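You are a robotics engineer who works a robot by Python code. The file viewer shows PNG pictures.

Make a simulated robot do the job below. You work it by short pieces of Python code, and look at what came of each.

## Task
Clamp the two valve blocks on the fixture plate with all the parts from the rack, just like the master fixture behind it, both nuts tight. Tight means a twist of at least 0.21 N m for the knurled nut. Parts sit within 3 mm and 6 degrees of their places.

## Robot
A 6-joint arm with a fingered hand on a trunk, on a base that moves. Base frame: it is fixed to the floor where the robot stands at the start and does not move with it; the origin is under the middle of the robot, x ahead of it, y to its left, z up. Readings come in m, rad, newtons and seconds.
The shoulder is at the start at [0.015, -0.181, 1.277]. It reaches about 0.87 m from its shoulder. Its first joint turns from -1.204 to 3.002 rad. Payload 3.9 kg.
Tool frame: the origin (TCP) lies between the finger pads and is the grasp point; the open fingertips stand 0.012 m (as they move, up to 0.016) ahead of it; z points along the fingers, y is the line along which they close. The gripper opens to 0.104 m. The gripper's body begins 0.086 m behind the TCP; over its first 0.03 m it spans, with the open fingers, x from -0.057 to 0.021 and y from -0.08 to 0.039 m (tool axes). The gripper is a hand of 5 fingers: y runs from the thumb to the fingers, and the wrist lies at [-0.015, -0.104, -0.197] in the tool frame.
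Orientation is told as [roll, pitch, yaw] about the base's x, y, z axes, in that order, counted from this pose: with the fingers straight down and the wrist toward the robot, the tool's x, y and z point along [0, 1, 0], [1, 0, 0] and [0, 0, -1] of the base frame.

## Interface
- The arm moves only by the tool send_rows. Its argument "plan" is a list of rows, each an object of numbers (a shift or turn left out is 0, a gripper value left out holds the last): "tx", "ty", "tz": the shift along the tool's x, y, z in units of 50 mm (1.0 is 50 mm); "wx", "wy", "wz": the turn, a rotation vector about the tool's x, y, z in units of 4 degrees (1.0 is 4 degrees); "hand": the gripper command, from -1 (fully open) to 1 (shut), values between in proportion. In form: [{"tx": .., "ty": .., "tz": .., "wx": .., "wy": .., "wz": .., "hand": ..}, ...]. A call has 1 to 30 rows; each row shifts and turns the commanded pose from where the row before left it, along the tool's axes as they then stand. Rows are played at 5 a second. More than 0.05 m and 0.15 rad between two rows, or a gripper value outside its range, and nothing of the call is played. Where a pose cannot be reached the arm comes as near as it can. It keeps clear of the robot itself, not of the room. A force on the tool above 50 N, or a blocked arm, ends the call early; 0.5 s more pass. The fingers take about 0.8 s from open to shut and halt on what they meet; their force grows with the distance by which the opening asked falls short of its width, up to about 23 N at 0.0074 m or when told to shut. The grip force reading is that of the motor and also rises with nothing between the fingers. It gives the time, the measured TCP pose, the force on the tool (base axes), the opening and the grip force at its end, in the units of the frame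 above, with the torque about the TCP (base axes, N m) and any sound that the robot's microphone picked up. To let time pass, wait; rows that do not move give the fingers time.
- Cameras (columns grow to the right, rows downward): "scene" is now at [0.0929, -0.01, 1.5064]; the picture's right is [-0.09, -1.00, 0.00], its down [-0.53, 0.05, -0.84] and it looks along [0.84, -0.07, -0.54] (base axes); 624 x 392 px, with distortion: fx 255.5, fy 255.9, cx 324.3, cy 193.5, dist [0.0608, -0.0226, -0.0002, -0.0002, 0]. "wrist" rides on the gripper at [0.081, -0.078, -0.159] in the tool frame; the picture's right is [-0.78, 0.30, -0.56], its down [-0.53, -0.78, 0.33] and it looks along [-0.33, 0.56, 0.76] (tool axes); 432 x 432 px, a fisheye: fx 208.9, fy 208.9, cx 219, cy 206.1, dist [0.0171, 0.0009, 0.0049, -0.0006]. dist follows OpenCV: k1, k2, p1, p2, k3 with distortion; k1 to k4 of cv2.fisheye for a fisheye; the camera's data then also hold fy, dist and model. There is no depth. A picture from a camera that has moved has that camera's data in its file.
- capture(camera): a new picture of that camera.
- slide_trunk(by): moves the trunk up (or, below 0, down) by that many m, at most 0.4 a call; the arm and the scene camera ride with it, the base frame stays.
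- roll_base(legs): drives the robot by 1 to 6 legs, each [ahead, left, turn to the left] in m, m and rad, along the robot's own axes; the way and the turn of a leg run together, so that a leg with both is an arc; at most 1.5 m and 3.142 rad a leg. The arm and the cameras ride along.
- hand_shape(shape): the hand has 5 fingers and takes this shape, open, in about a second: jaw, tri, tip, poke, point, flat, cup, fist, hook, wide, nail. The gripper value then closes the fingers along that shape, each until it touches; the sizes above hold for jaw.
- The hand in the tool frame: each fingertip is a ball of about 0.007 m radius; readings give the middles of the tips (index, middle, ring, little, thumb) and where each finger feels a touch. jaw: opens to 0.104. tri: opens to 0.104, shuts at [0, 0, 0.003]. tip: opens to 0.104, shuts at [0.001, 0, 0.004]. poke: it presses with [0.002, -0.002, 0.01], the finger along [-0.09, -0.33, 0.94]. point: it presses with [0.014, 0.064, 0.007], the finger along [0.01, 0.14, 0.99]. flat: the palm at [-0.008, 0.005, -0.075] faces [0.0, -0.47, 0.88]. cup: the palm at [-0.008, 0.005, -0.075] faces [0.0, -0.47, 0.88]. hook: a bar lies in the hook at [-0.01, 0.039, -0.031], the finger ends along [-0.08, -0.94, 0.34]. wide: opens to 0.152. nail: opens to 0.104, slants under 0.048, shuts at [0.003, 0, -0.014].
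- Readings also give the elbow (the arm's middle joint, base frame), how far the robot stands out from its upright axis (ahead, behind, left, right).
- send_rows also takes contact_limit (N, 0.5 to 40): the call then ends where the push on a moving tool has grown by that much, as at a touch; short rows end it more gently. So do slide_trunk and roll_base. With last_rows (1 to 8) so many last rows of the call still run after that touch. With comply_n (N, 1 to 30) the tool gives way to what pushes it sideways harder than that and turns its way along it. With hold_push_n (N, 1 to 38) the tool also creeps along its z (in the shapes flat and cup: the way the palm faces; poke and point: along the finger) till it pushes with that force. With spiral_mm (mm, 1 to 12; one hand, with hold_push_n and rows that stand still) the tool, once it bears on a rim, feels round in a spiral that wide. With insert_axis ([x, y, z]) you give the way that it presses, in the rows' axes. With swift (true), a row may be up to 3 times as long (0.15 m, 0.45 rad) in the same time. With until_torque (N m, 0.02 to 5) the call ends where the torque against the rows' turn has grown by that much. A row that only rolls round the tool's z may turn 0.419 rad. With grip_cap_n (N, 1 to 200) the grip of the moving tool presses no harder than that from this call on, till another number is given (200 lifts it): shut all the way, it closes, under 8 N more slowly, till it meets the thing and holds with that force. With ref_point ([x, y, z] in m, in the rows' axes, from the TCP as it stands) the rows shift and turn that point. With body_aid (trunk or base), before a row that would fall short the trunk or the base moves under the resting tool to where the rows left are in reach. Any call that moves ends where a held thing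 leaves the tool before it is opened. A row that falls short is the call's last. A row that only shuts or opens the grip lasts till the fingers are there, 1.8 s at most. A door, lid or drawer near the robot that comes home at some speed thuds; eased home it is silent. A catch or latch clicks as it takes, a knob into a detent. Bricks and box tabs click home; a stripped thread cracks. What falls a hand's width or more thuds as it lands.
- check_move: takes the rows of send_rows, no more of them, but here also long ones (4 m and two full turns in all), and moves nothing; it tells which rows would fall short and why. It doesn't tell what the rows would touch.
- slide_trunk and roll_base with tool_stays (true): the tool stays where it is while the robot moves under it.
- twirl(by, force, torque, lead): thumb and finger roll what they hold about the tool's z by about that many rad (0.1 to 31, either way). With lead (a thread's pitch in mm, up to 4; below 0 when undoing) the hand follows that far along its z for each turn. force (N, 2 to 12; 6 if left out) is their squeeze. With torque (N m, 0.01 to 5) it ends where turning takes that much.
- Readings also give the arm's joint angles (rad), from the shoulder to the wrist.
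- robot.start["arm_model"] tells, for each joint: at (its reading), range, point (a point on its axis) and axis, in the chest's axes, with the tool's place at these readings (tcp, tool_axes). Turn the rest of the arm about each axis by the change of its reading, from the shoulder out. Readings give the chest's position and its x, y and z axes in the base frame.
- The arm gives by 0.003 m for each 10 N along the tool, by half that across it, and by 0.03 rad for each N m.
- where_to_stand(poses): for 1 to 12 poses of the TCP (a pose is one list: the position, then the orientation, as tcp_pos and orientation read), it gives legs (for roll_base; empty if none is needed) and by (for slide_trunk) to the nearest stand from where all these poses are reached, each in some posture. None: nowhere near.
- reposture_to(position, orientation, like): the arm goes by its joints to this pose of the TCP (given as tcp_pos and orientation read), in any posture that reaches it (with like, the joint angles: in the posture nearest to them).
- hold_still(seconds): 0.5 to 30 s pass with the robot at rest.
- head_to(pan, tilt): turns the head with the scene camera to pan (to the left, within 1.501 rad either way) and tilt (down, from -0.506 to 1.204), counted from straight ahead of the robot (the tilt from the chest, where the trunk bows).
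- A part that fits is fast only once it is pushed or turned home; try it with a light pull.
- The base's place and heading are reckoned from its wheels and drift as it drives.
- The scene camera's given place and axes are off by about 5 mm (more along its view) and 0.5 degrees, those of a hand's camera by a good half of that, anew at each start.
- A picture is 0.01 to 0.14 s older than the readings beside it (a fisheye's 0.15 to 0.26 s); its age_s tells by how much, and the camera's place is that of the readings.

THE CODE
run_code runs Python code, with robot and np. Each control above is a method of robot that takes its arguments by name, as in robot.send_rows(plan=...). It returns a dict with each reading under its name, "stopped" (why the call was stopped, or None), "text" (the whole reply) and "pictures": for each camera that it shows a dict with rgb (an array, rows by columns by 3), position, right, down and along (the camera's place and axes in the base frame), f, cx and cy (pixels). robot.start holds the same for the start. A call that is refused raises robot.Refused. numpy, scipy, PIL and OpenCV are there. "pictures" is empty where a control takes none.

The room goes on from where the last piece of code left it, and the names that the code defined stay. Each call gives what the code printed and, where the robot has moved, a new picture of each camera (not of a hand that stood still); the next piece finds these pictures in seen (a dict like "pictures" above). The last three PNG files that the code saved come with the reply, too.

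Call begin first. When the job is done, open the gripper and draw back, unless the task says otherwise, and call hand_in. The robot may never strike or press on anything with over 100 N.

Request:
begin()

```text
The code runs in /workdir/runs/start0.
clock: 0.0
tcp_pos: [0.5065, -0.0525, 1.096]
orientation: [-0.002, -0.001, 0.003]
wrist_force: [-0.1, 1.2, 0.4]
moment: [-0.05, 0.03, 0.02]
opening: 0.1036
grasp_force: 0.0
shape: jaw
fingertips: [[0.0067, 0.0579, 0.0029], [-0.0119, 0.0587, 0.0037], [-0.0276, 0.0585, 0.0002], [-0.0433, 0.057, -0.0192], [0.0002, -0.059, 0.002]]
joint angles: [0.649, -0.255, 0.0, 2.042, 2.857, 2.011, 3.009]
elbow: [0.2282, -0.0981, 1.0377]
trunk travel left (down, up): [-0.38, 0.077]
robot x, y, heading: [-0.0028, -0.0025, -0.005]
stands out: [0.582, 0.314, 0.292, 0.29]
chest position: [-0.0237, -0.001, 1.2763]
chest axes: [[0.9998, 0.0, -0.0184], [0.0, 1.0, 0.0013], [0.0184, -0.0013, 0.9998]]
head pan, tilt: [-0.087, 0.548]
at 0 s; pictures: scene, wrist
```

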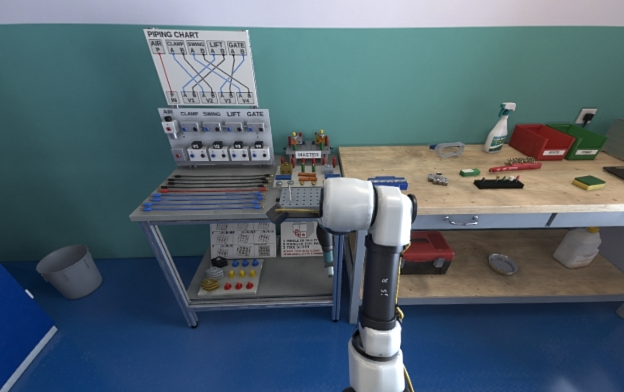

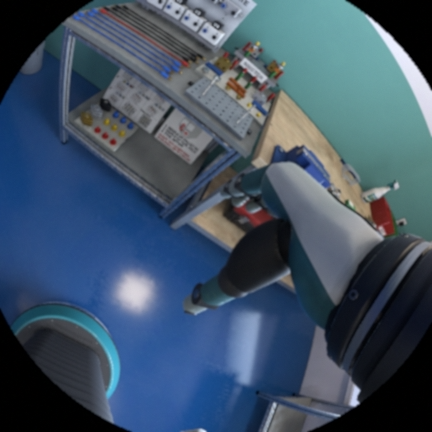

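```python
import cv2, json, time
from PIL import Image
print({k:v for k,v in robot.start.items() if k not in('pictures','text')})
for c,p in robot.start['pictures'].items():
    print(c,{k:v for k,v in p.items() if k!='rgb'})
def crop(p,x0,y0,x1,y1,s,name):
    im=p['rgb'] if isinstance(p,dict) else p
    im=np.asarray(im)[y0:y1,x0:x1]
    im=cv2.resize(im,None,fx=s,fy=s,interpolation=cv2.INTER_CUBIC)
    Image.fromarray(im).save(name)
crop(robot.start['pictures']['scene'],230,110,380,290,6,'a.png')
crop(robot.start['pictures']['wrist'],150,20,310,180,6,'b.png')
print([m for m in dir(robot) if not m.startswith('_')])
```

```text
{'stopped': None, 'clock': 0.0, 'tcp_pos': [0.5065, -0.0525, 1.096], 'orientation': [-0.002, -0.001, 0.003], 'wrist_force': [-0.1, 1.2, 0.4], 'moment': [-0.05, 0.03, 0.02], 'opening': 0.1036, 'grasp_force': 0.0, 'shape': 'jaw', 'fingertips': [[0.0067, 0.0579, 0.0029], [-0.0119, 0.0587, 0.0037], [-0.0276, 0.0585, 0.0002], [-0.0433, 0.057, -0.0192], [0.0002, -0.059, 0.002]], 'joint angles': [0.649, -0.255, 0.0, 2.042, 2.857, 2.011, 3.009], 'elbow': [0.2282, -0.0981, 1.0377], 'trunk travel left (down, up)': [-0.38, 0.077], 'robot x, y, heading': [-0.0028, -0.0025, -0.005], 'stands out': [0.582, 0.314, 0.292, 0.29], 'chest position': [-0.0237, -0.001, 1.2763], 'chest axes': [[0.9998, 0.0, -0.0184], [0.0, 1.0, 0.0013], [0.0184, -0.0013, 0.9998]], 'head pan, tilt': [-0.087, 0.548], 'arm_model': {'at': [0.64926, -0.25447, 0.0, 2.04169, 2.85763, 2.0101, 3.0086], 'range': [[-1.15192, 2.96706], [-0.40143, 2.56563], [0.0, 0.0], [0.03491, 2.51327], [-2.86234, 2.86234], [-2.00713, 2.00713], [-3.00197, 3.00197]], 'point': [[0.0384, -0.11, 0.0012], [0.0384, -0.1797, 0.0013], [0.0966, -0.1548, -0.0752], [0.2562, -0.0967, -0.2356], [0.3255, -0.101, -0.1617], [0.4231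, -0.063, 0.0263], [0.4571, -0.0632, -0.017]], 'axis': [[0.0, -1.0, 0.0013], [-0.7958, -0.0008, -0.6056], [0.0, 0.0, 0.0], [0.1524, -0.9681, -0.199], [0.4432, -0.1131, 0.8892], [0.1011, 0.992, 0.0757], [0.6176, -0.0029, -0.7865]], 'slides': [False, False, False, False, False, False, False], 'tcp': [0.5314, -0.0489, -0.169], 'tool_axes': [[-0.0032, 1.0, -0.0062], [0.9998, 0.0033, 0.0199], [0.0199, -0.0062, -0.9998]]}}
scene {'position': array([ 0.0929, -0.01  ,  1.5064]), 'right': array([-8.760e-02, -9.962e-01,  3.000e-04]), 'down': array([-0.5349,  0.0468, -0.8436]), 'along': array([ 0.8404, -0.0741, -0.5369]), 'f': 255.5, 'cx': 324.3, 'cy': 193.5, 'fy': 255.9, 'dist': array([ 0.0608, -0.0226, -0.0002, -0.0002,  0.    ]), 'model': 'radial', 'age_s': 0.038}
wrist {'position': array([0.4271, 0.0303, 1.2539]), 'right': array([ 0.2986, -0.7726,  0.5602]), 'down': array([-0.7746, -0.5391, -0.3306]), 'along': array([ 0.5575, -0.3352, -0.7594]), 'f': 208.9, 'cx': 219.0, 'cy': 206.1, 'fy': 208.9, 'dist': array([ 0.0171,  0.0009,  0.0049, -0.0006]), 'model': 'fisheye', 'age_s': 0.205}
['Refused', 'start']
at 0 s; pictures: a.png, b.png
```

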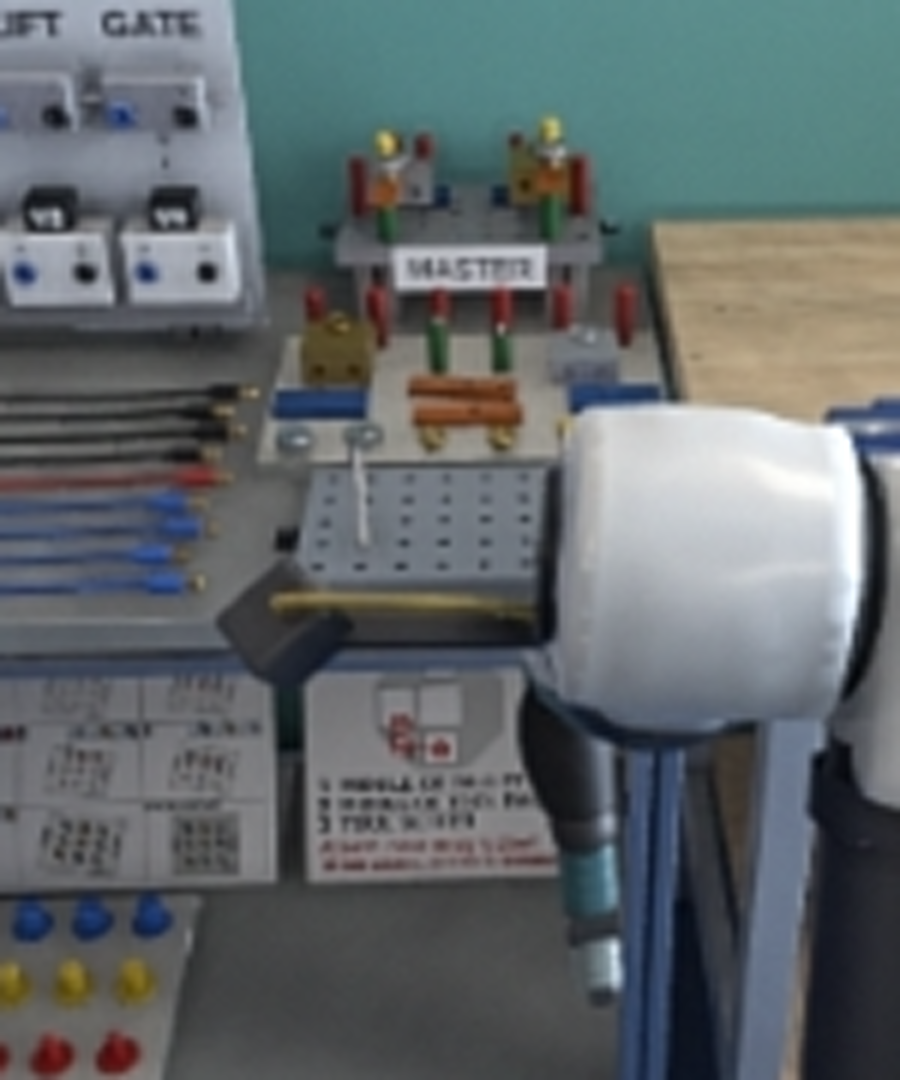

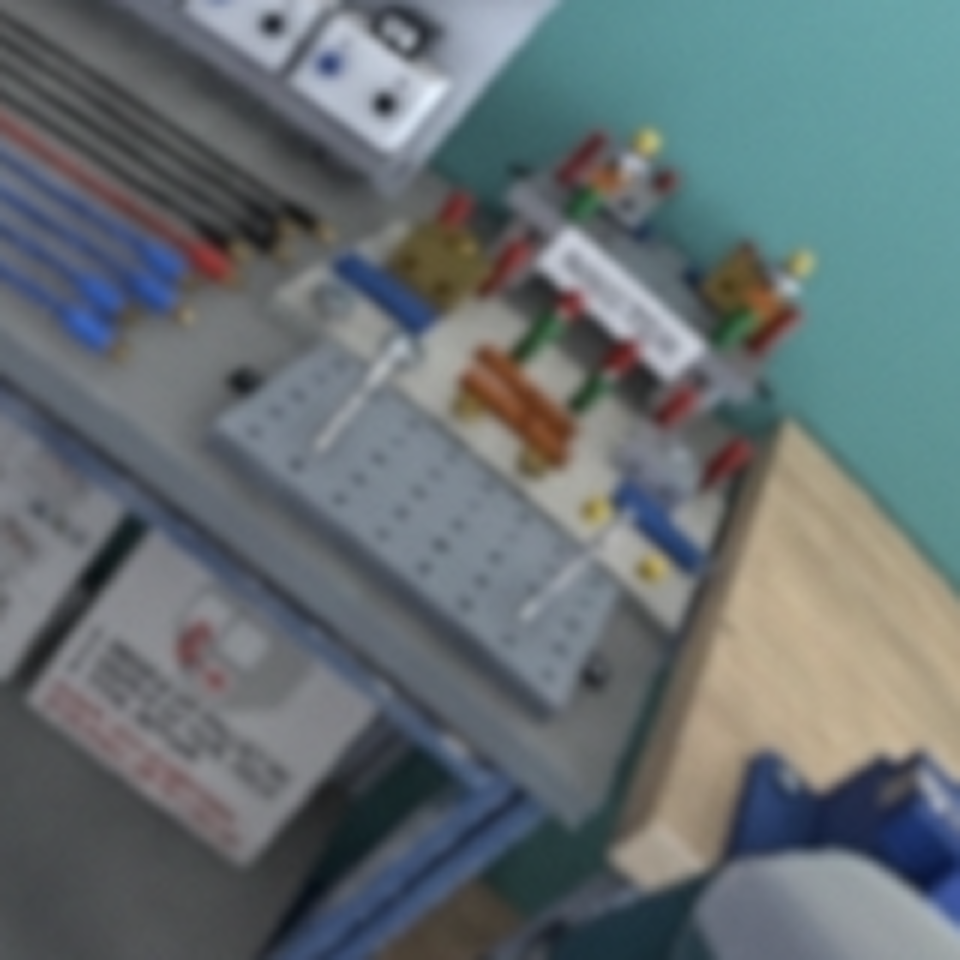

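```python
lib = r'''
import numpy as np, cv2, pickle, os
from PIL import Image, ImageDraw
from scipy.spatial.transform import Rotation as Rot
from scipy.optimize import least_squares
np.set_printoptions(precision=4,suppress=True,linewidth=160)
R0=np.array([[0,1,0],[1,0,0],[0,0,-1.]]).T
def o2R(o): return Rot.from_euler('xyz',o).as_matrix()@R0
def R2o(R): return Rot.from_matrix(R@R0.T).as_euler('xyz')
def camR(p):
    M=np.array([p['right'],p['down'],p['along']]).T
    U,S,Vt=np.linalg.svd(M); return U@Vt
def projc(p,Xc):
    Xc=np.asarray(Xc,float)
    d=p['dist']
    if p['model']=='fisheye':
        r=np.hypot(Xc[...,0],Xc[...,1]); th=np.arctan2(r,Xc[...,2]); t2=th*th
        td=th*(1+t2*(d[0]+t2*(d[1]+t2*(d[2]+t2*d[3]))))
        s=td/np.maximum(r,1e-12); x=Xc[...,0]*s; y=Xc[...,1]*s
    else:
        z=np.maximum(Xc[...,2],1e-6)
        x0=Xc[...,0]/z; y0=Xc[...,1]/z; r2=np.minimum(x0*x0+y0*y0,3.0)
        k=1+r2*(d[0]+r2*(d[1]+r2*d[4]))
        x=x0*k+2*d[2]*x0*y0+d[3]*(r2+2*x0*x0); y=y0*k+d[2]*(r2+2*y0*y0)+2*d[3]*x0*y0
    return np.stack([p['f']*x+p['cx'],p['fy']*y+p['cy']],-1)
def proj(p,X):
    return projc(p,(np.asarray(X,float)-p['position'])@camR(p))
def rayc(p,uv):
    uv=np.asarray(uv,float); d=p['dist']
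    x=(uv[...,0]-p['cx'])/p['f']; y=(uv[...,1]-p['cy'])/p['fy']
    if p['model']=='fisheye':
        td=np.hypot(x,y); th=td.copy()
        for i in range(20):
            t2=th*th; th=td/(1+t2*(d[0]+t2*(d[1]+t2*(d[2]+t2*d[3]))))
        s=np.sin(th)/np.maximum(td,1e-12)
        return np.stack([x*s,y*s,np.cos(th)],-1)
    x0=x.copy();y0=y.copy()
    for i in range(30):
        r2=x0*x0+y0*y0; k=1+r2*(d[0]+r2*(d[1]+r2*d[4]))
        x0=(x-2*d[2]*x0*y0-d[3]*(r2+2*x0*x0))/k; y0=(y-d[2]*(r2+2*y0*y0)-2*d[3]*x0*y0)/k
    v=np.stack([x0,y0,np.ones_like(x0)],-1); return v/np.linalg.norm(v,axis=-1,keepdims=True)
def ray(p,uv): return rayc(p,uv)@camR(p).T
def onz(p,uv,z):
    r=ray(p,uv); t=(z-p['position'][2])/r[...,2]; return p['position']+r*t[...,None]
def tri(obs):
    A=np.zeros((3,3));b=np.zeros(3)
    for p,uv in obs:
        r=ray(p,uv); M=np.eye(3)-np.outer(r,r); A+=M;b+=M@p['position']
    X=np.linalg.solve(A,b)
    return X,[float(np.round(np.linalg.norm(proj(p,X)-uv),2)) for p,uv in obs]
def save(im,name): Image.fromarray(np.ascontiguousarray(im)).save(name)
def crop(p,x0,y0,x1,y1,s,name=None):
    im=p['rgb'] if isinstance(p,dict) else p
    im=np.asarray(im)[y0:y1,x0:x1]
    im=cv2.resize(im,None,fx=s,fy=s,interpolation=cv2.INTER_CUBIC)
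    if name: save(im,name)
    return im
def vcam(p,target,half,n=900,up=(0,0,1)):
    """virtual pinhole at p's place, looking at target; half = half width in m at target"""
    c=p['position']; a=np.asarray(target,float)-c; D=np.linalg.norm(a); a=a/D
    r=np.cross(a,up); r/=np.linalg.norm(r); d=np.cross(a,r)
    w,h=(n,n) if np.isscalar(n) else n
    f=(w/2)/(half/D)
    q=dict(position=c,right=r,down=d,along=a,f=f,fy=f,cx=(w-1)/2,cy=(h-1)/2,dist=np.zeros(5),model='radial')
    u,v=np.meshgrid(np.arange(w),np.arange(h))
    dirs=((u-q['cx'])/f)[...,None]*r+((v-q['cy'])/f)[...,None]*d+a
    m=projc(p,dirs@camR(p)).astype(np.float32)
    q['rgb']=cv2.remap(np.ascontiguousarray(p['rgb']),m[...,0],m[...,1],cv2.INTER_CUBIC)
    return q
def ortho(p,z,x0,x1,y0,y1,s=3000):
    """top view: up = +x, left = +y"""
    xs=x1-np.arange(int((x1-x0)*s))/s; ys=y1-np.arange(int((y1-y0)*s))/s
    Y,X=np.meshgrid(ys,xs); m=proj(p,np.stack([X,Y,np.full_like(X,z)],-1)).astype(np.float32)
    return cv2.remap(np.ascontiguousarray(p['rgb']),m[...,0],m[...,1],cv2.INTER_CUBIC)
'''
open('lib.py','w').write(lib); exec(lib)
S0=robot.start['pictures']['scene'];W0=robot.start['pictures']['wrist']
def c2(u,v,x0,y0,s): return np.array([x0+(u+.5)/s-.5,y0+(v+.5)/s-.5])
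for n,a,b in [('studL base',(362,542),(320,445)),('studL top',(357,440),(400,345)),('mnutL',(386,143),(647,142)),('mnutR',(550,130),(800,263)),('bench corner',(652,225),(787,422)),('master label',(470,268),(622,305)),('knob',(287,540),(243,382)),('brassblock',(338,350),(440,262))]:
    print(n,tri([(S0,c2(*a,230,110,6)),(W0,c2(*b,150,20,6))]))
```

```text
studL base (array([1.0581, 0.0614, 0.8649]), [0.3, 0.39])
studL top (array([1.1338, 0.0645, 0.9092]), [0.4, 0.51])
mnutL (array([1.485 , 0.0398, 1.0223]), [0.53, 0.61])
mnutR (array([ 1.4791, -0.112 ,  1.0333]), [0.6, 0.68])
bench corner (array([ 1.5974, -0.2289,  0.8881]), [0.38, 0.41])
master label (array([ 1.4376, -0.0336,  0.9163]), [0.35, 0.4])
knob (array([1.0379, 0.1146, 0.8817]), [0.49, 0.64])
brassblock (array([1.3369, 0.09  , 0.8855]), [0.59, 0.71])
at 0 s; pictures: none, as the robot has not moved
```

```python
r=robot.roll_base(legs=[[0.4,0,0]]); print(r['text'])
r=robot.head_to(pan=0.0,tilt=0.65); print(r['text'])
```

```text
clock: 3.4
tcp_pos: [0.9005, -0.0501, 1.0961]
orientation: [-0.001, 0.0, 0.011]
wrist_force: [-0.3, -0.2, 0.2]
moment: [0.02, 0.02, 0.0]
opening: 0.1036
grasp_force: 0.1
shape: jaw
fingertips: [[0.0067, 0.0579, 0.0029], [-0.0119, 0.0587, 0.0037], [-0.0276, 0.0585, 0.0002], [-0.0433, 0.057, -0.0192], [0.0002, -0.059, 0.002]]
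joint angles: [0.649, -0.253, 0.0, 2.046, 2.859, 2.014, 3.009]
elbow: [0.6244, -0.0975, 1.0338]
trunk travel left (down, up): [-0.38, 0.077]
robot x, y, heading: [0.3946, -0.0007, 0.01]
stands out: [0.58, 0.306, 0.292, 0.289]
chest position: [0.372, -0.0031, 1.2747]
chest axes: [[0.9998, 0.0082, -0.0178], [-0.0081, 1.0, 0.0013], [0.0178, -0.0011, 0.9998]]
head pan, tilt: [-0.087, 0.548]
clock: 4.5
tcp_pos: [0.9025, -0.0498, 1.0944]
orientation: [-0.001, 0.0, 0.011]
wrist_force: [0.2, 0.1, -0.9]
moment: [0.0, -0.02, 0.01]
opening: 0.1036
grasp_force: 0.0
shape: jaw
fingertips: [[0.0067, 0.0579, 0.0029], [-0.0119, 0.0587, 0.0037], [-0.0276, 0.0585, 0.0002], [-0.0433, 0.057, -0.0192], [0.0002, -0.059, 0.002]]
joint angles: [0.651, -0.251, 0.0, 2.04, 2.861, 2.011, 3.011]
elbow: [0.6244, -0.0975, 1.0338]
trunk travel left (down, up): [-0.38, 0.077]
robot x, y, heading: [0.3944, -0.0007, 0.01]
stands out: [0.582, 0.307, 0.292, 0.289]
chest position: [0.3725, -0.0032, 1.2748]
chest axes: [[0.9998, 0.0081, -0.0184], [-0.0081, 1.0, 0.0013], [0.0184, -0.0011, 0.9998]]
head pan, tilt: [0.0, 0.651]
at 4 s; pictures: scene, wrist
```

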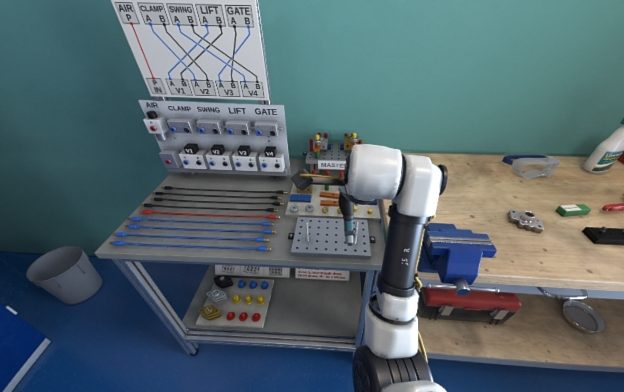

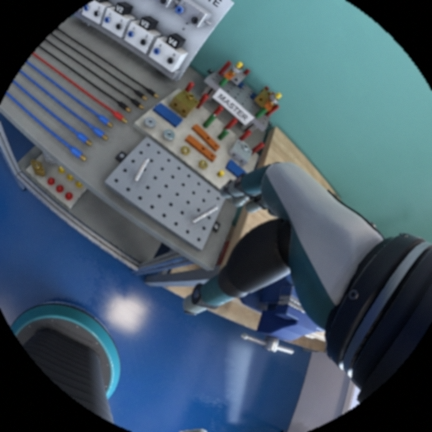

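```python
S1=seen['scene'];W1=seen['wrist']
print(S1['position'],W1['position'])
q=vcam(W1,[1.25,-0.02,0.87],0.3,n=1000); save(q['rgb'],'a.png'); qW1=q
q=vcam(S1,[1.25,-0.02,0.87],0.3,n=1000); save(q['rgb'],'b.png'); qS1=q
```

```text
[ 0.486  -0.0024  1.4971] [0.8239 0.0311 1.256 ]
at 4 s; pictures: a.png, b.png
```

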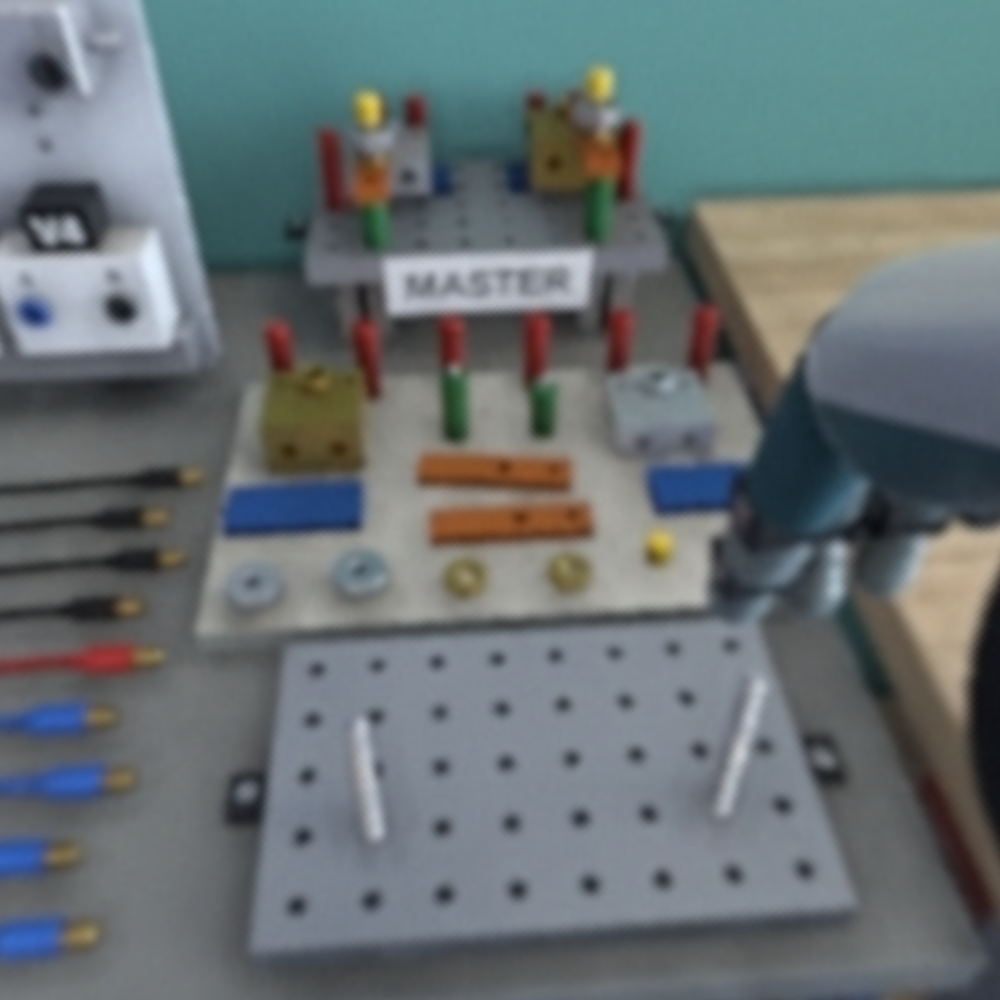

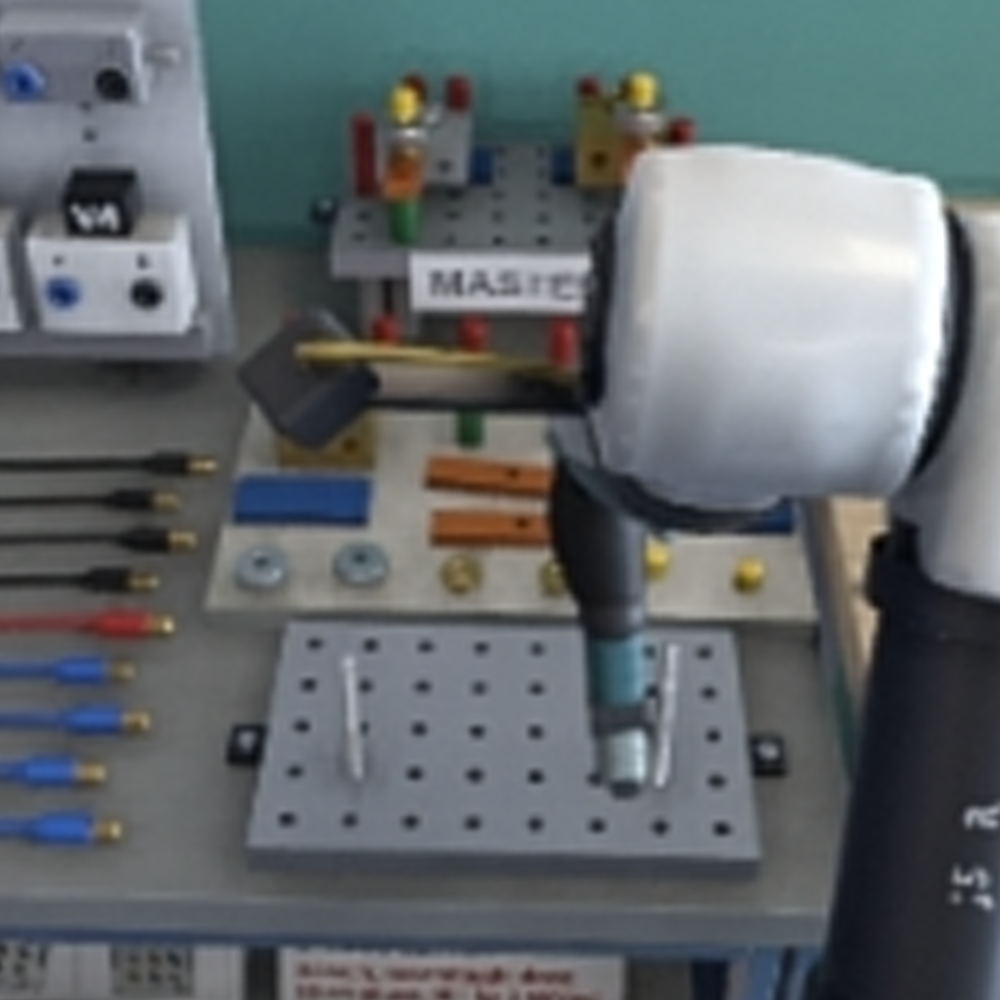

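```python
for n,a,b in [('h00',(287,820),(296,905)),('h07',(722,828),(804,870)),('h40',(315,643),(316,668)),('h47',(703,652),(731,646)),('studLtop',(349,659),(359,722)),('studRtop',(674,648),(760,678)),('capL',(405,100),(369,105)),('capR',(642,88),(600,80)),('nut1',(262,562),(254,581)),('cap',(655,558),(659,545)),('rackcorner',(207,608),(197,633)),('V4port',(146,293),(122,308))]:
    print(n,tri([(qS1,a),(qW1,b)]))
print(robot.where_to_stand(poses=[[1.08,0.1,0.9,0,0,0],[1.08,-0.16,0.9,0,0,0],[1.38,0.1,0.9,0,0,0],[1.38,-0.18,0.9,0,0,0],[1.38,-0.18,1.05,0,0,0],[1.08,-0.1,1.05,0,0,0]]))
```

```text
h00 (array([1.0224, 0.093 , 0.8523]), [3.57, 4.23])
h07 (array([ 1.0106, -0.1249,  0.8545]), [0.86, 0.98])
h40 (array([1.1533, 0.0879, 0.8473]), [3.42, 3.66])
h47 (array([ 1.1373, -0.131 ,  0.8519]), [1.83, 1.9])
studLtop (array([1.0594, 0.0591, 0.9272]), [2.65, 3.21])
studRtop (array([ 1.0467, -0.0994,  0.9455]), [3.38, 4.04])
capL (array([1.4477, 0.0371, 1.0344]), [3.6, 3.63])
capR (array([ 1.4534, -0.1122,  1.0401]), [5.15, 5.11])
nut1 (array([1.1984, 0.1196, 0.8698]), [3.79, 4.03])
cap (array([ 1.2195, -0.1122,  0.8495]), [1.68, 1.67])
rackcorner (array([1.1768, 0.1505, 0.8552]), [4.59, 4.92])
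V4port (array([1.3343, 0.1901, 0.9658]), [0.77, 0.8])
{'stopped': None, 'text': 'legs: None\nby: None', 'legs': None, 'by': None, 'pictures': {}}
at 4 s; pictures: scene, wrist
```

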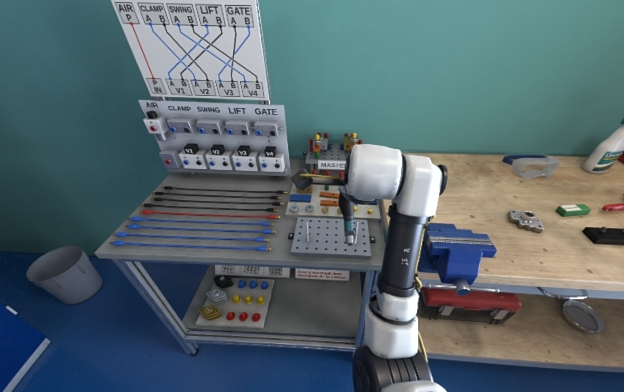

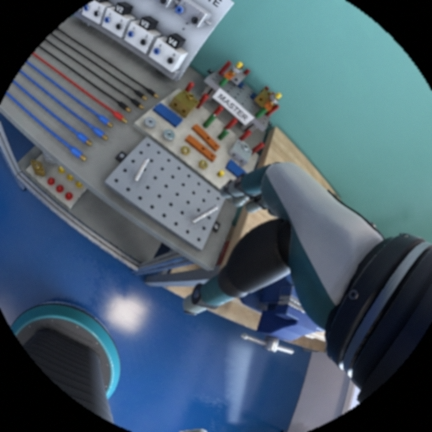

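```python
lib2=r'''
AM=robot.start['arm_model']
Q0=np.array(AM['at']);QR=np.array(AM['range']);PT=np.array(AM['point']);AX=np.array(AM['axis'])
IDX=[0,1,3,4,5,6]
def rodr(a,t):
    a=a/np.linalg.norm(a);K=np.array([[0,-a[2],a[1]],[a[2],0,-a[0]],[-a[1],a[0],0]])
    return np.eye(3)+np.sin(t)*K+(1-np.cos(t))*K@K
TA=np.array(AM['tool_axes']).T
def fk(q,full=False):
    R=np.eye(3);t=np.zeros(3);pts=[];axs=[]
    for i in IDX:
        pts.append(R@PT[i]+t);axs.append(R@AX[i])
        Ri=rodr(AX[i],q[i]-Q0[i]);ti=PT[i]-Ri@PT[i]
        t=R@ti+t;R=R@Ri
    p=R@np.array(AM['tcp'])+t;Rt=R@TA
    return (p,Rt,np.array(pts),np.array(axs)) if full else (p,Rt)
def ik(p,R,q0,it=60):
    q=np.array(q0,float)
    for k in range(it):
        pp,RR,pts,axs=fk(q,True)
        e=np.r_[p-pp,0.2*Rot.from_matrix(R@RR.T).as_rotvec()]
        if np.linalg.norm(e)<1e-5:break
        J=np.vstack([np.cross(axs,pp-pts).T,0.2*axs.T])
        dq=J.T@np.linalg.solve(J@J.T+1e-4*np.eye(6),e)
        m=np.abs(dq).max()
        if m>0.4:dq*=0.4/m
        q[IDX]+=dq
    return q,np.linalg.norm(e)
def margin(q): return np.minimum(q-QR[:,0],QR[:,1]-q)[IDX]
'''
open('lib2.py','w').write(lib2); exec(lib2)
print(fk(Q0,True))
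rng=np.random.default_rng(0)
def allik(p,R,n=30):
    sols=[]
    for k in range(n):
        q=rng.uniform(QR[:,0],QR[:,1]);q,e=ik(p,R,q)
        if e<1e-3:
            q=(q+np.pi)%(2*np.pi)-np.pi
            if not any(np.abs(q-s).max()<0.05 for s in sols): sols.append(q)
    return sols
for s in allik(*fk(Q0)): print(s,margin(s).min())
```

```text
(array([ 0.5314, -0.0489, -0.169 ]), array([[-0.0032,  0.9998,  0.0199],
       [ 1.    ,  0.0033, -0.0062],
       [-0.0062,  0.0199, -0.9998]]), array([[ 0.0384, -0.11  ,  0.0012],
       [ 0.0384, -0.1797,  0.0013],
       [ 0.2562, -0.0967, -0.2356],
       [ 0.3255, -0.101 , -0.1617],
       [ 0.4231, -0.063 ,  0.0263],
       [ 0.4571, -0.0632, -0.017 ]]), array([[ 0.    , -1.    ,  0.0013],
       [-0.7958, -0.0008, -0.6056],
       [ 0.1524, -0.9681, -0.199 ],
       [ 0.4432, -0.1131,  0.8892],
       [ 0.1011,  0.992 ,  0.0757],
       [ 0.6176, -0.0029, -0.7865]]))
[ 0.6493 -0.2545  0.      2.0417  2.8576  2.0101  3.0086] -0.006629277637550501
[ 0.6583 -0.6882  0.      1.8388 -0.707  -1.7705 -0.1786] -0.28678486638328277
[-2.3076 -2.5546  0.     -1.5024  2.5579 -1.6834  0.0323] -2.1531910851378693
[ 2.4316 -0.5969  0.     -1.5202  0.4724 -0.2402  0.1213] -1.5550840735016824
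at 4 s; pictures: none, as the robot has not moved
```

```python
CA=np.array(robot.start['chest axes']).T
def reach(pw,o,chest,seeds):
    p=CA.T@(np.array(pw)-chest);R=CA.T@o2R(o)
    out=[]
    for s in seeds:
        q,e=ik(p,R,s); q=(q+np.pi)%(2*np.pi)-np.pi
        out.append((margin(q).min() if e<1e-3 else -9,q))
    return out
seeds=[Q0,np.array([0.6,0.3,0,1.5,-0.3,-1.2,0])]
for cz in [1.276,1.2,1.12]:
  for cy in [0.0,0.1,0.2]:
    ch=np.array([0.62,cy,cz]); print('chest',ch)
    for pw in [[1.03,0.08,0.9],[1.03,-0.12,0.9],[1.2,0.12,0.86],[1.2,-0.18,0.86],[1.36,0.1,0.89],[1.36,-0.19,0.89],[1.1,0,1.02]]:
        print('  ',pw,' | '.join(' '.join('%5.2f'%m for m,q in reach(pw,[0,0,y],ch,seeds)) for y in [-0.8,0,0.8,1.57]))
```

```text
chest [0.62  0.    1.276]
   [1.03, 0.08, 0.9] -9.00 -0.91 | -9.00 -1.22 | -0.24 -0.64 |  0.05 -0.33
   [1.03, -0.12, 0.9] -0.08 -0.41 | -0.20 -0.21 |  0.42  0.21 |  0.16 -0.09
   [1.2, 0.12, 0.86] -0.22 -0.29 | -0.13 -0.31 | -0.15 -0.18 |  0.16 -0.02
   [1.2, -0.18, 0.86]  0.19  0.12 | -0.14  0.27 |  0.50  0.48 |  0.38  0.23
   [1.36, 0.1, 0.89] -9.00 -9.00 | -9.00 -9.00 | -9.00 -9.00 | -9.00 -9.00
   [1.36, -0.19, 0.89] -9.00 -9.00 | -0.11  0.34 | -9.00 -9.00 | -9.00 -9.00
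   [1.1, 0, 1.02] -0.66 -0.64 | -0.23 -0.62 |  0.03 -0.26 | -0.05 -0.25
chest [0.62  0.1   1.276]
   [1.03, 0.08, 0.9] -0.77 -0.74 | -0.16 -0.69 |  0.09 -0.27 |  0.10 -0.11
   [1.03, -0.12, 0.9] -0.01  0.02 |  0.21  0.24 |  0.47  0.29 |  0.25  0.10
   [1.2, 0.12, 0.86] -0.10 -0.21 | -0.12 -0.18 |  0.05 -0.01 |  0.31  0.13
   [1.2, -0.18, 0.86] -0.08  0.35 | -0.07  0.55 |  0.70  0.56 |  0.26  0.25
   [1.36, 0.1, 0.89] -9.00 -9.00 | -9.00 -9.00 | -9.00 -9.00 | -9.00 -9.00
   [1.36, -0.19, 0.89] -9.00 -9.00 |  0.08  0.33 | -9.00 -9.00 | -9.00 -9.00
   [1.1, 0, 1.02] -0.17 -0.38 | -0.26 -0.22 |  0.19 -0.07 | -0.04 -0.27
chest [0.62  0.2   1.276]
   [1.03, 0.08, 0.9] -0.08 -0.41 | -0.20 -0.21 |  0.42  0.21 |  0.16 -0.09
   [1.03, -0.12, 0.9] -0.06  0.37 |  0.34  0.27 |  0.71  0.42 |  0.28  0.25
   [1.2, 0.12, 0.86]  0.11 -0.07 | -0.22  0.02 |  0.28  0.22 |  0.42  0.28
   [1.2, -0.18, 0.86] -0.24  0.59 |  0.10  0.80 |  0.66  0.59 | -9.00 -9.00
   [1.36, 0.1, 0.89] -9.00 -9.00 | -0.27  0.20 | -9.00 -9.00 | -9.00 -9.00
   [1.36, -0.19, 0.89] -9.00 -9.00 | -9.00 -9.00 | -9.00 -9.00 | -9.00 -9.00
   [1.1, 0, 1.02] -0.09 -0.01 |  0.11  0.09 |  0.36  0.08 | -0.01 -0.15
chest [0.62 0.   1.2 ]
   [1.03, 0.08, 0.9] -9.00 -9.00 | -9.00 -9.00 | -0.30 -0.82 | -0.06 -0.42
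   [1.03, -0.12, 0.9] -0.28 -0.55 | -0.16 -0.31 |  0.27 -0.05 |  0.02 -0.24
   [1.2, 0.12, 0.86] -0.29 -0.36 | -0.20 -0.39 | -0.19 -0.24 |  0.14 -0.06
   [1.2, -0.18, 0.86]  0.20  0.09 | -0.11  0.26 |  0.51  0.34 |  0.22  0.06
   [1.36, 0.1, 0.89] -9.00 -9.00 | -9.00 -9.00 | -9.00 -9.00 | -9.00 -9.00
   [1.36, -0.19, 0.89]  0.18  0.23 | -0.12  0.34 | -9.00 -9.00 | -9.00 -9.00
   [1.1, 0, 1.02] -0.73 -0.67 | -0.29 -0.64 | -0.07 -0.27 | -0.17 -0.39
chest [0.62 0.1  1.2 ]
   [1.03, 0.08, 0.9] -9.00 -9.00 | -0.42 -0.95 |  0.09 -0.37 | -0.07 -0.31
   [1.03, -0.12, 0.9] -0.08 -0.04 |  0.24  0.12 |  0.31  0.16 |  0.13  0.05
   [1.2, 0.12, 0.86] -0.17 -0.28 | -0.11 -0.25 |  0.02 -0.05 |  0.31  0.10
   [1.2, -0.18, 0.86] -0.11  0.35 | -0.14  0.51 |  0.56  0.39 |  0.21  0.07
   [1.36, 0.1, 0.89] -9.00 -9.00 | -0.10  0.03 | -9.00 -9.00 | -9.00 -9.00
   [1.36, -0.19, 0.89]  0.04  0.37 |  0.05  0.51 | -9.00 -9.00 | -9.00 -9.00
   [1.1, 0, 1.02] -0.23 -0.38 | -0.26 -0.23 |  0.01 -0.26 | -0.16 -0.37
chest [0.62 0.2  1.2 ]
   [1.03, 0.08, 0.9] -0.28 -0.55 | -0.16 -0.31 |  0.27 -0.05 |  0.02 -0.24
   [1.03, -0.12, 0.9]  0.11  0.11 |  0.42  0.12 |  0.59 -9.00 |  0.19  0.23
   [1.2, 0.12, 0.86]  0.07 -0.13 | -0.21 -0.03 |  0.27  0.20 |  0.25  0.10
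   [1.2, -0.18, 0.86] -0.19  0.49 |  0.01  0.61 |  0.57  0.45 | -9.00 -9.00
   [1.36, 0.1, 0.89]  0.26 -9.00 | -0.27  0.18 | -9.00 -9.00 | -9.00 -9.00
   [1.36, -0.19, 0.89] -9.00 -9.00 | -9.00 -9.00 | -9.00 -9.00 | -9.00 -9.00
   [1.1, 0, 1.02] -0.29 -0.01 |  0.01 -0.13 |  0.19 -0.08 | -0.13 -0.23
chest [0.62 0.   1.12]
   [1.03, 0.08, 0.9] -9.00 -9.00 | -9.00 -9.00 | -0.43 -0.93 | -0.23 -0.46
   [1.03, -0.12, 0.9] -0.53 -0.63 | -0.16 -0.35 |  0.11 -0.32 | -0.12 -0.33
   [1.2, 0.12, 0.86] -0.34 -0.41 | -0.25 -0.45 | -0.21 -0.28 |  0.13 -0.09
   [1.2, -0.18, 0.86]  0.11  0.07 | -0.09  0.24 |  0.35  0.16 |  0.07 -0.08
   [1.36, 0.1, 0.89] -9.00 -9.00 | -9.00 -9.00 | -9.00 -9.00 | -9.00 -9.00
   [1.36, -0.19, 0.89]  0.17  0.22 | -0.13  0.33 | -9.00 -9.00 | -9.00 -9.00
   [1.1, 0, 1.02] -0.64 -0.60 | -0.24 -0.56 | -0.22 -0.27 | -0.25 -0.48
chest [0.62 0.1  1.12]
   [1.03, 0.08, 0.9] -9.00 -9.00 | -9.00 -1.31 | -0.11 -0.43 | -0.23 -0.51
   [1.03, -0.12, 0.9] -0.37 -0.05 |  0.20 -0.16 |  0.18  0.09 |  0.00  0.01
   [1.2, 0.12, 0.86] -0.22 -0.33 | -0.07 -0.30 |  0.02 -0.08 |  0.18  0.04
   [1.2, -0.18, 0.86] -0.13  0.27 | -0.11  0.30 |  0.41  0.23 |  0.06 -0.08
   [1.36, 0.1, 0.89] -9.00 -9.00 | -0.12  0.02 | -9.00 -9.00 | -9.00 -9.00
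   [1.36, -0.19, 0.89]  0.03  0.39 |  0.02  0.52 | -9.00 -9.00 | -9.00 -9.00
   [1.1, 0, 1.02] -0.22 -0.33 | -0.35 -0.18 | -0.14 -0.42 | -0.26 -0.43
chest [0.62 0.2  1.12]
   [1.03, 0.08, 0.9] -0.53 -0.63 | -0.16 -0.35 |  0.11 -0.32 | -0.12 -0.33
   [1.03, -0.12, 0.9] -0.07 -0.15 | -9.00 -9.00 | -9.00 -9.00 |  0.07  0.17
   [1.2, 0.12, 0.86]  0.03 -0.16 | -0.20 -0.06 |  0.28  0.16 |  0.11 -0.06
   [1.2, -0.18, 0.86] -0.15  0.29 | -0.04  0.42 |  0.42  0.30 |  0.02 -0.02
   [1.36, 0.1, 0.89]  0.25  0.09 | -0.27  0.17 | -9.00  0.32 | -9.00 -9.00
   [1.36, -0.19, 0.89] -0.06  0.24 |  0.07  0.37 | -9.00 -9.00 | -9.00 -9.00
   [1.1, 0, 1.02] -0.44 -0.11 | -0.20 -0.33 |  0.00 -0.22 | -0.25 -0.31
at 4 s; pictures: none, as the robot has not moved
```

```python
lib3=r'''
def rodrv(a,t):
    a=a/np.linalg.norm(a);K=np.array([[0,-a[2],a[1]],[a[2],0,-a[0]],[-a[1],a[0],0]])
    return np.eye(3)+np.sin(t)[:,None,None]*K+(1-np.cos(t))[:,None,None]*(K@K)
def fkv(q):
    n=len(q);R=np.tile(np.eye(3),(n,1,1));t=np.zeros((n,3));pts=[];axs=[]
    for i in IDX:
        pts.append(R@PT[i]+t);axs.append(R@AX[i])
        Ri=rodrv(AX[i],q[:,i]-Q0[i]);ti=PT[i]-Ri@PT[i]
        t=np.einsum('nij,nj->ni',R,ti)+t;R=R@Ri
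    return R@np.array(AM['tcp'])+t,R@TA,np.stack(pts,1),np.stack(axs,1)
def ikv(p,R,q0,it=30):
    q=np.array(np.broadcast_to(q0,(len(p),7)),float)
    for k in range(it):
        pp,RR,pts,axs=fkv(q)
        e=np.c_[p-pp,0.2*Rot.from_matrix(R@RR.transpose(0,2,1)).as_rotvec()]
        J=np.concatenate([np.cross(axs,pp[:,None]-pts),0.2*axs],2).transpose(0,2,1)
        dq=np.einsum('nji,nj->ni',J,np.linalg.solve(J@J.transpose(0,2,1)+1e-4*np.eye(6),e[...,None])[...,0])
        m=np.abs(dq).max(1,keepdims=True);dq*=np.minimum(1,0.4/np.maximum(m,1e-9))
        q[:,IDX]+=dq
    q=(q+np.pi)%(2*np.pi)-np.pi
    mg=np.minimum(q-QR[:,0],QR[:,1]-q)[:,IDX].min(1)
    mg[np.linalg.norm(e,axis=1)>1e-3]=-9
    return q,mg,pts
def Rz(a): return Rot.from_euler('z',a).as_matrix()
'''
open('lib3.py','w').write(lib3); exec(lib3)
PW=np.array([[1.03,0.08,0.89],[1.03,-0.12,0.89],[1.2,0.12,0.85],[1.2,-0.18,0.85],[1.36,0.1,0.88],[1.36,-0.19,0.88],[1.06,0.06,1.0],[1.06,-0.1,1.0],[1.33,-0.18,1.0],[1.33,0.1,1.0]])
YW=np.arange(-1.6,3.3,0.2)
def evalstand(bx,by,h,cz,seed):
    A=Rz(h)@CA;ch=np.array([bx,by,cz])+Rz(h)@[-0.0237,0,0]
    p=np.repeat((PW-ch)@A,len(YW),0);R=np.tile(np.array([A.T@o2R([0,0,y]) for y in YW]),(len(PW),1,1))
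    q,mg,pts=ikv(p,R,seed)
    return q.reshape(len(PW),len(YW),7),mg.reshape(len(PW),len(YW)),(pts[:,2]@A.T+ch).reshape(len(PW),len(YW),3)
t=time.time();res=[]
for bx in [0.6,0.66]:
 for h in [0,0.4,0.8,1.2]:
  for by in [-0.15,0,0.15,0.3]:
   for cz in [1.2,1.28,1.35]:
    for si,s in enumerate([np.array([0.6,0.4,0,1.5,2.2,1.5,2.5]),np.array([0.6,0.3,0,1.5,-0.6,-1.2,0])]):
      q,mg,el=evalstand(bx,by,h,cz,s);ok=mg>0.08
      a=ok.all(0)
      res.append((a.sum(),ok.sum(),bx,by,h,cz,si,YW[a].round(1)))
res.sort(key=lambda r:(-r[0],-r[1]))
for r in res[:30]:print(r)
print(time.time()-t)
```

```text
(np.int64(0), np.int64(133), 0.6, 0, 0.8, 1.35, 1, array([], dtype=float64))
(np.int64(0), np.int64(124), 0.6, -0.15, 0.8, 1.35, 1, array([], dtype=float64))
(np.int64(0), np.int64(124), 0.66, 0.15, 0.4, 1.35, 1, array([], dtype=float64))
(np.int64(0), np.int64(121), 0.66, 0, 0.8, 1.35, 1, array([], dtype=float64))
(np.int64(0), np.int64(120), 0.66, -0.15, 0.8, 1.35, 1, array([], dtype=float64))
(np.int64(0), np.int64(117), 0.66, -0.15, 1.2, 1.35, 1, array([], dtype=float64))
(np.int64(0), np.int64(112), 0.66, 0.15, 0.4, 1.28, 1, array([], dtype=float64))
(np.int64(0), np.int64(111), 0.6, 0.15, 0.4, 1.35, 1, array([], dtype=float64))
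(np.int64(0), np.int64(110), 0.66, 0, 0.4, 1.35, 1, array([], dtype=float64))
(np.int64(0), np.int64(106), 0.6, 0.15, 0.4, 1.28, 1, array([], dtype=float64))
(np.int64(0), np.int64(106), 0.6, -0.15, 0.8, 1.28, 1, array([], dtype=float64))
(np.int64(0), np.int64(105), 0.6, -0.15, 1.2, 1.35, 1, array([], dtype=float64))
(np.int64(0), np.int64(102), 0.66, -0.15, 0.8, 1.28, 1, array([], dtype=float64))
(np.int64(0), np.int64(100), 0.6, 0, 0.4, 1.35, 1, array([], dtype=float64))
(np.int64(0), np.int64(100), 0.66, 0.3, 0, 1.35, 1, array([], dtype=float64))
(np.int64(0), np.int64(100), 0.66, 0.3, 0.4, 1.35, 1, array([], dtype=float64))
(np.int64(0), np.int64(98), 0.6, 0, 0.8, 1.28, 1, array([], dtype=float64))
(np.int64(0), np.int64(98), 0.66, 0.3, 0, 1.28, 1, array([], dtype=float64))
(np.int64(0), np.int64(95), 0.6, 0, 0.4, 1.28, 1, array([], dtype=float64))
(np.int64(0), np.int64(93), 0.66, 0, 0.4, 1.28, 1, array([], dtype=float64))
(np.int64(0), np.int64(91), 0.66, -0.15, 0.8, 1.35, 0, array([], dtype=float64))
(np.int64(0), np.int64(90), 0.6, 0.15, 0.4, 1.2, 1, array([], dtype=float64))
(np.int64(0), np.int64(89), 0.66, 0.15, 0.4, 1.35, 0, array([], dtype=float64))
(np.int64(0), np.int64(89), 0.66, 0, 0.8, 1.35, 0, array([], dtype=float64))
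(np.int64(0), np.int64(89), 0.66, 0.15, 0.8, 1.35, 1, array([], dtype=float64))
(np.int64(0), np.int64(88), 0.6, 0.3, 0, 1.35, 1, array([], dtype=float64))
(np.int64(0), np.int64(88), 0.66, 0, 0.4, 1.35, 0, array([], dtype=float64))
(np.int64(0), np.int64(88), 0.66, 0.15, 0.4, 1.2, 1, array([], dtype=float64))
(np.int64(0), np.int64(88), 0.66, 0.15, 0.4, 1.28, 0, array([], dtype=float64))
(np.int64(0), np.int64(86), 0.6, 0.3, 0, 1.28, 1, array([], dtype=float64))
23.75616717338562
at 4 s; pictures: none, as the robot has not moved
```

```python
sB=np.array([0.6,0.3,0,1.5,-0.6,-1.2,0]);sA=np.array([0.6,0.4,0,1.5,2.2,1.5,2.5])
def show(bx,by,h,czs,s):
    print('stand',bx,by,h); print(' '*22,''.join('%d'%abs(int(y*5+0.5*np.sign(y))%10) if False else ('|' if abs(y)<0.01 or abs(y-1.6)<0.01 else ' ') for y in YW))
    M=[evalstand(bx,by,h,cz,s) for cz in czs]
    for i,pw in enumerate(PW):
        print('%-22s'%pw.round(2),'   '.join(''.join('#' if m>0.2 else '+' if m>0.05 else '-' if m>-5 else '.' for m in mg[i]) for q,mg,el in M))
for st in [(0.62,0,0.8),(0.66,0,0.8),(0.66,0.15,0.4),(0.66,0.05,0.6),(0.64,-0.1,0.9)]:
    show(*st,[1.35,1.27,1.19],sB)
show(0.66,0,0.8,[1.35,1.27,1.19],sA)
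```

```text
stand 0.62 0 0.8
                               |       |        
[1.03 0.08 0.89]       --++++++++###########+---   ---+-----++++++++####+---   ---------++------++##+---
[ 1.03 -0.12  0.89]    ---+#####+...........####   -------..................   -----....................
[1.2  0.12 0.85]       #####################....   --++################+----   ----++#############+-----
[ 1.2  -0.18  0.85]    ++###########---#####++--   --+##............-####+--   --..................##+--
[1.36 0.1  0.88]       .....#########...........   ...-############.........   ..-##############........
[ 1.36 -0.19  0.88]    .#############...........   ###############..........   +++###.......###.........
[1.06 0.06 1.  ]       ----++++#++++++++####+---   -------++----.....###+---   ------------.......##+---
[ 1.06 -0.1   1.  ]    -------.................#   -----....................   -----....................
[ 1.33 -0.18  1.  ]    -++###........####.......   ---+#..........##+.......   ----............#--......
[1.33 0.1  1.  ]       ..################.......   .+++###############......   .---+++#########+++......
stand 0.66 0 0.8
                               |       |        
[1.03 0.08 0.89]       ----------++#########+---   -----------++---+++##+---   -------------------+++---
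[ 1.03 -0.12  0.89]    ---+####++-...........##-   --------.................   -------..................
[1.2  0.12 0.85]       ++###################++++   ---+################+----   ----++#############+-----
[ 1.2  -0.18  0.85]    ++#######+....--######++-   --+#...............+###+-   .......................#+
[1.36 0.1  0.88]       ...#############.........   ..################.......   .+++###############......
[ 1.36 -0.19  0.88]    #############--#.........   ++#####......####........   --++#..........###.......
[1.06 0.06 1.  ]       ---------++-----+++##+---   --------------.....+##---   -------------......+#+---
[ 1.06 -0.1   1.  ]    --------.................   ------...................   ------...................
[ 1.33 -0.18  1.  ]    --+##...........###+.....   ---..............##------   ---..............#+------
[1.33 0.1  1.  ]       ++++###############+.....   ----++############+--....   ------++++######++---....
stand 0.66 0.15 0.4
                               |       |        
[1.03 0.08 0.89]       --------++#########+-----   ---------++---+++##+-----   -----------------+++----.
[ 1.03 -0.12  0.89]    -+######.........####-+--   ---++................##--   ---....................#.
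[1.2  0.12 0.85]       ####################++...   -+++++############+------   --+++++#########++-------
[ 1.2  -0.18  0.85]    ##################.......   ++#######...######+------   --+##..........###+------
[1.36 0.1  0.88]       ....##########...........   ..##############.........   .################........
[ 1.36 -0.19  0.88]    ..#########..............   +############............   ##############...........
[1.06 0.06 1.  ]       -------+++---+++###+-----   ------------....++#+----.   -----------.....++#+----.
[ 1.06 -0.1   1.  ]    ----+-..............##---   ----.................#+-.   ----..................--.
[ 1.33 -0.18  1.  ]    ###############..........   ++#############..........   --+++#########++.........
[1.33 0.1  1.  ]       ##################.......   +++#############++.......   ---+++########++---......
stand 0.66 0.05 0.6
                               |       |        
[1.03 0.08 0.89]       -----------+#######+-----   -----------+++++++#+-----   ------------------++-----
[ 1.03 -0.12  0.89]    --+######+-........####--   ----+---...............#+   ------...................
[1.2  0.12 0.85]       +####################++..   -++#+##############+-----   ---++++###########+------
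[ 1.2  -0.18  0.85]    +#############---###++---   --+####.........####+----   ---+..............##+----
[1.36 0.1  0.88]       ....###########..........   ..###############........   .#################.......
[ 1.36 -0.19  0.88]    ##############...........   ################.........   +++##############........
[1.06 0.06 1.  ]       ----------+----+++##-----   -----------------++#-----   --------------..-+++-----
[ 1.06 -0.1   1.  ]    --------..............#+-   -------................#+   ------..................-
[ 1.33 -0.18  1.  ]    -++#########-####+.......   ---++##......####+-......   -----+........##+--......
[1.33 0.1  1.  ]       ++#################......   --++#############+++.....   ----++++#######++---.....
stand 0.64 -0.1 0.9
                               |       |        
[1.03 0.08 0.89]       ----------++#########+---   ------------+#######+----   ------------++++++#+-----
[ 1.03 -0.12  0.89]    ---+#######+#+....-###---   -----+++---............##   ----------...............
[1.2  0.12 0.85]       ..###################....   -+++#################++..   ----++#############++----
[ 1.2  -0.18  0.85]    -++############---####++-   ----+##............####+-   ----.................##+-
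[1.36 0.1  0.88]       ......#########..........   ....-###########.........   ...-#############........
[ 1.36 -0.19  0.88]    ################.........   ++#######....#####.......   ---+###........###+......
[1.06 0.06 1.  ]       ----+----++##+++####+----   ----------++-+-+++##+----   ----------------+++++----
[ 1.06 -0.1   1.  ]    ------++--............##+   ---------...............#   ---------...............#
[ 1.33 -0.18  1.  ]    ---+###........####+-....   ----+............##---...   -----............#+----..
[1.33 0.1  1.  ]       ...###############.......   ..++###############......   ..+++++##########++......
stand 0.66 0 0.8
                               |       |        
[1.03 0.08 0.89]       ----+###+---+--#######+--   -----++-----++--#####+---   -------------++-+####+---
[ 1.03 -0.12  0.89]    -----------..........##--   --------.................   .-----...................
[1.2  0.12 0.85]       --++#++----+-###########.   -----+-----+--#######+---   ----------+#+-+#####+----
[ 1.2  -0.18  0.85]    ++++++++--...-#########+-   ++###..............###++-   +.....................#+-
[1.36 0.1  0.88]       ...++-------####.........   .#++------+-#####........   .--+-----++-+#####.......
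[ 1.36 -0.19  0.88]    ----++###-#####..........   --++####....####+........   -++##..........##+.......
[1.06 0.06 1.  ]       ----------+++##-#####+---   ------------++....###+---   ------------+......#+----
[ 1.06 -0.1   1.  ]    -------.................#   -.---....................   ---......................
[ 1.33 -0.18  1.  ]    -+###..........####......   --+#.............#+--...-   ---..............+#------
[1.33 0.1  1.  ]       ---+-----++--######......   ---------++--######+.....   ---------++--+###++--....
at 4 s; pictures: none, as the robot has not moved
```

```python
ims=[]
for sh in ['tip','nail','tri']:
    r=robot.hand_shape(shape=sh); print(sh,'open',r['opening'],r['fingertips'])
    for h in [0.3,0.7,1.0]:
        r=robot.send_rows(plan=[{'hand':h}]*2); print(sh,h,r['opening'],r['grasp_force'],r['fingertips'])
        if h==0.7: ims.append(crop(r['pictures']['wrist'],130,120,350,340,2))
print(r['text'])
save(np.hstack(ims),'a.png')
```

```text
tip open 0.0992 [[-0.0002, 0.0589, 0.0031], [-0.009, -0.0029, -0.0463], [-0.0251, -0.0066, -0.05], [-0.0365, -0.008, -0.0569], [0.0002, -0.059, 0.002]]
tip 0.3 0.0362 0.1 [[-0.0004, 0.0254, 0.0036], [-0.0092, -0.0042, -0.0475], [-0.0245, -0.0073, -0.056], [-0.0371, -0.008, -0.0621], [0.0007, -0.0255, 0.0027]]
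tip 0.7 0.0143 0.1 [[0.0003, 0.0143, 0.0042], [-0.0092, -0.0042, -0.0475], [-0.024, -0.0081, -0.0548], [-0.0358, -0.0075, -0.0622], [0.0005, -0.0149, 0.0027]]
Traceback (most recent call last):
  File "code10", line 7, in <module>
    if h==0.7: ims.append(crop(r['pictures']['wrist'],130,120,350,340,2))
                               ~~~~~~~~~~~~~^^^^^^^^^
KeyError: 'wrist'
at 10 s; pictures: scene, wrist
```

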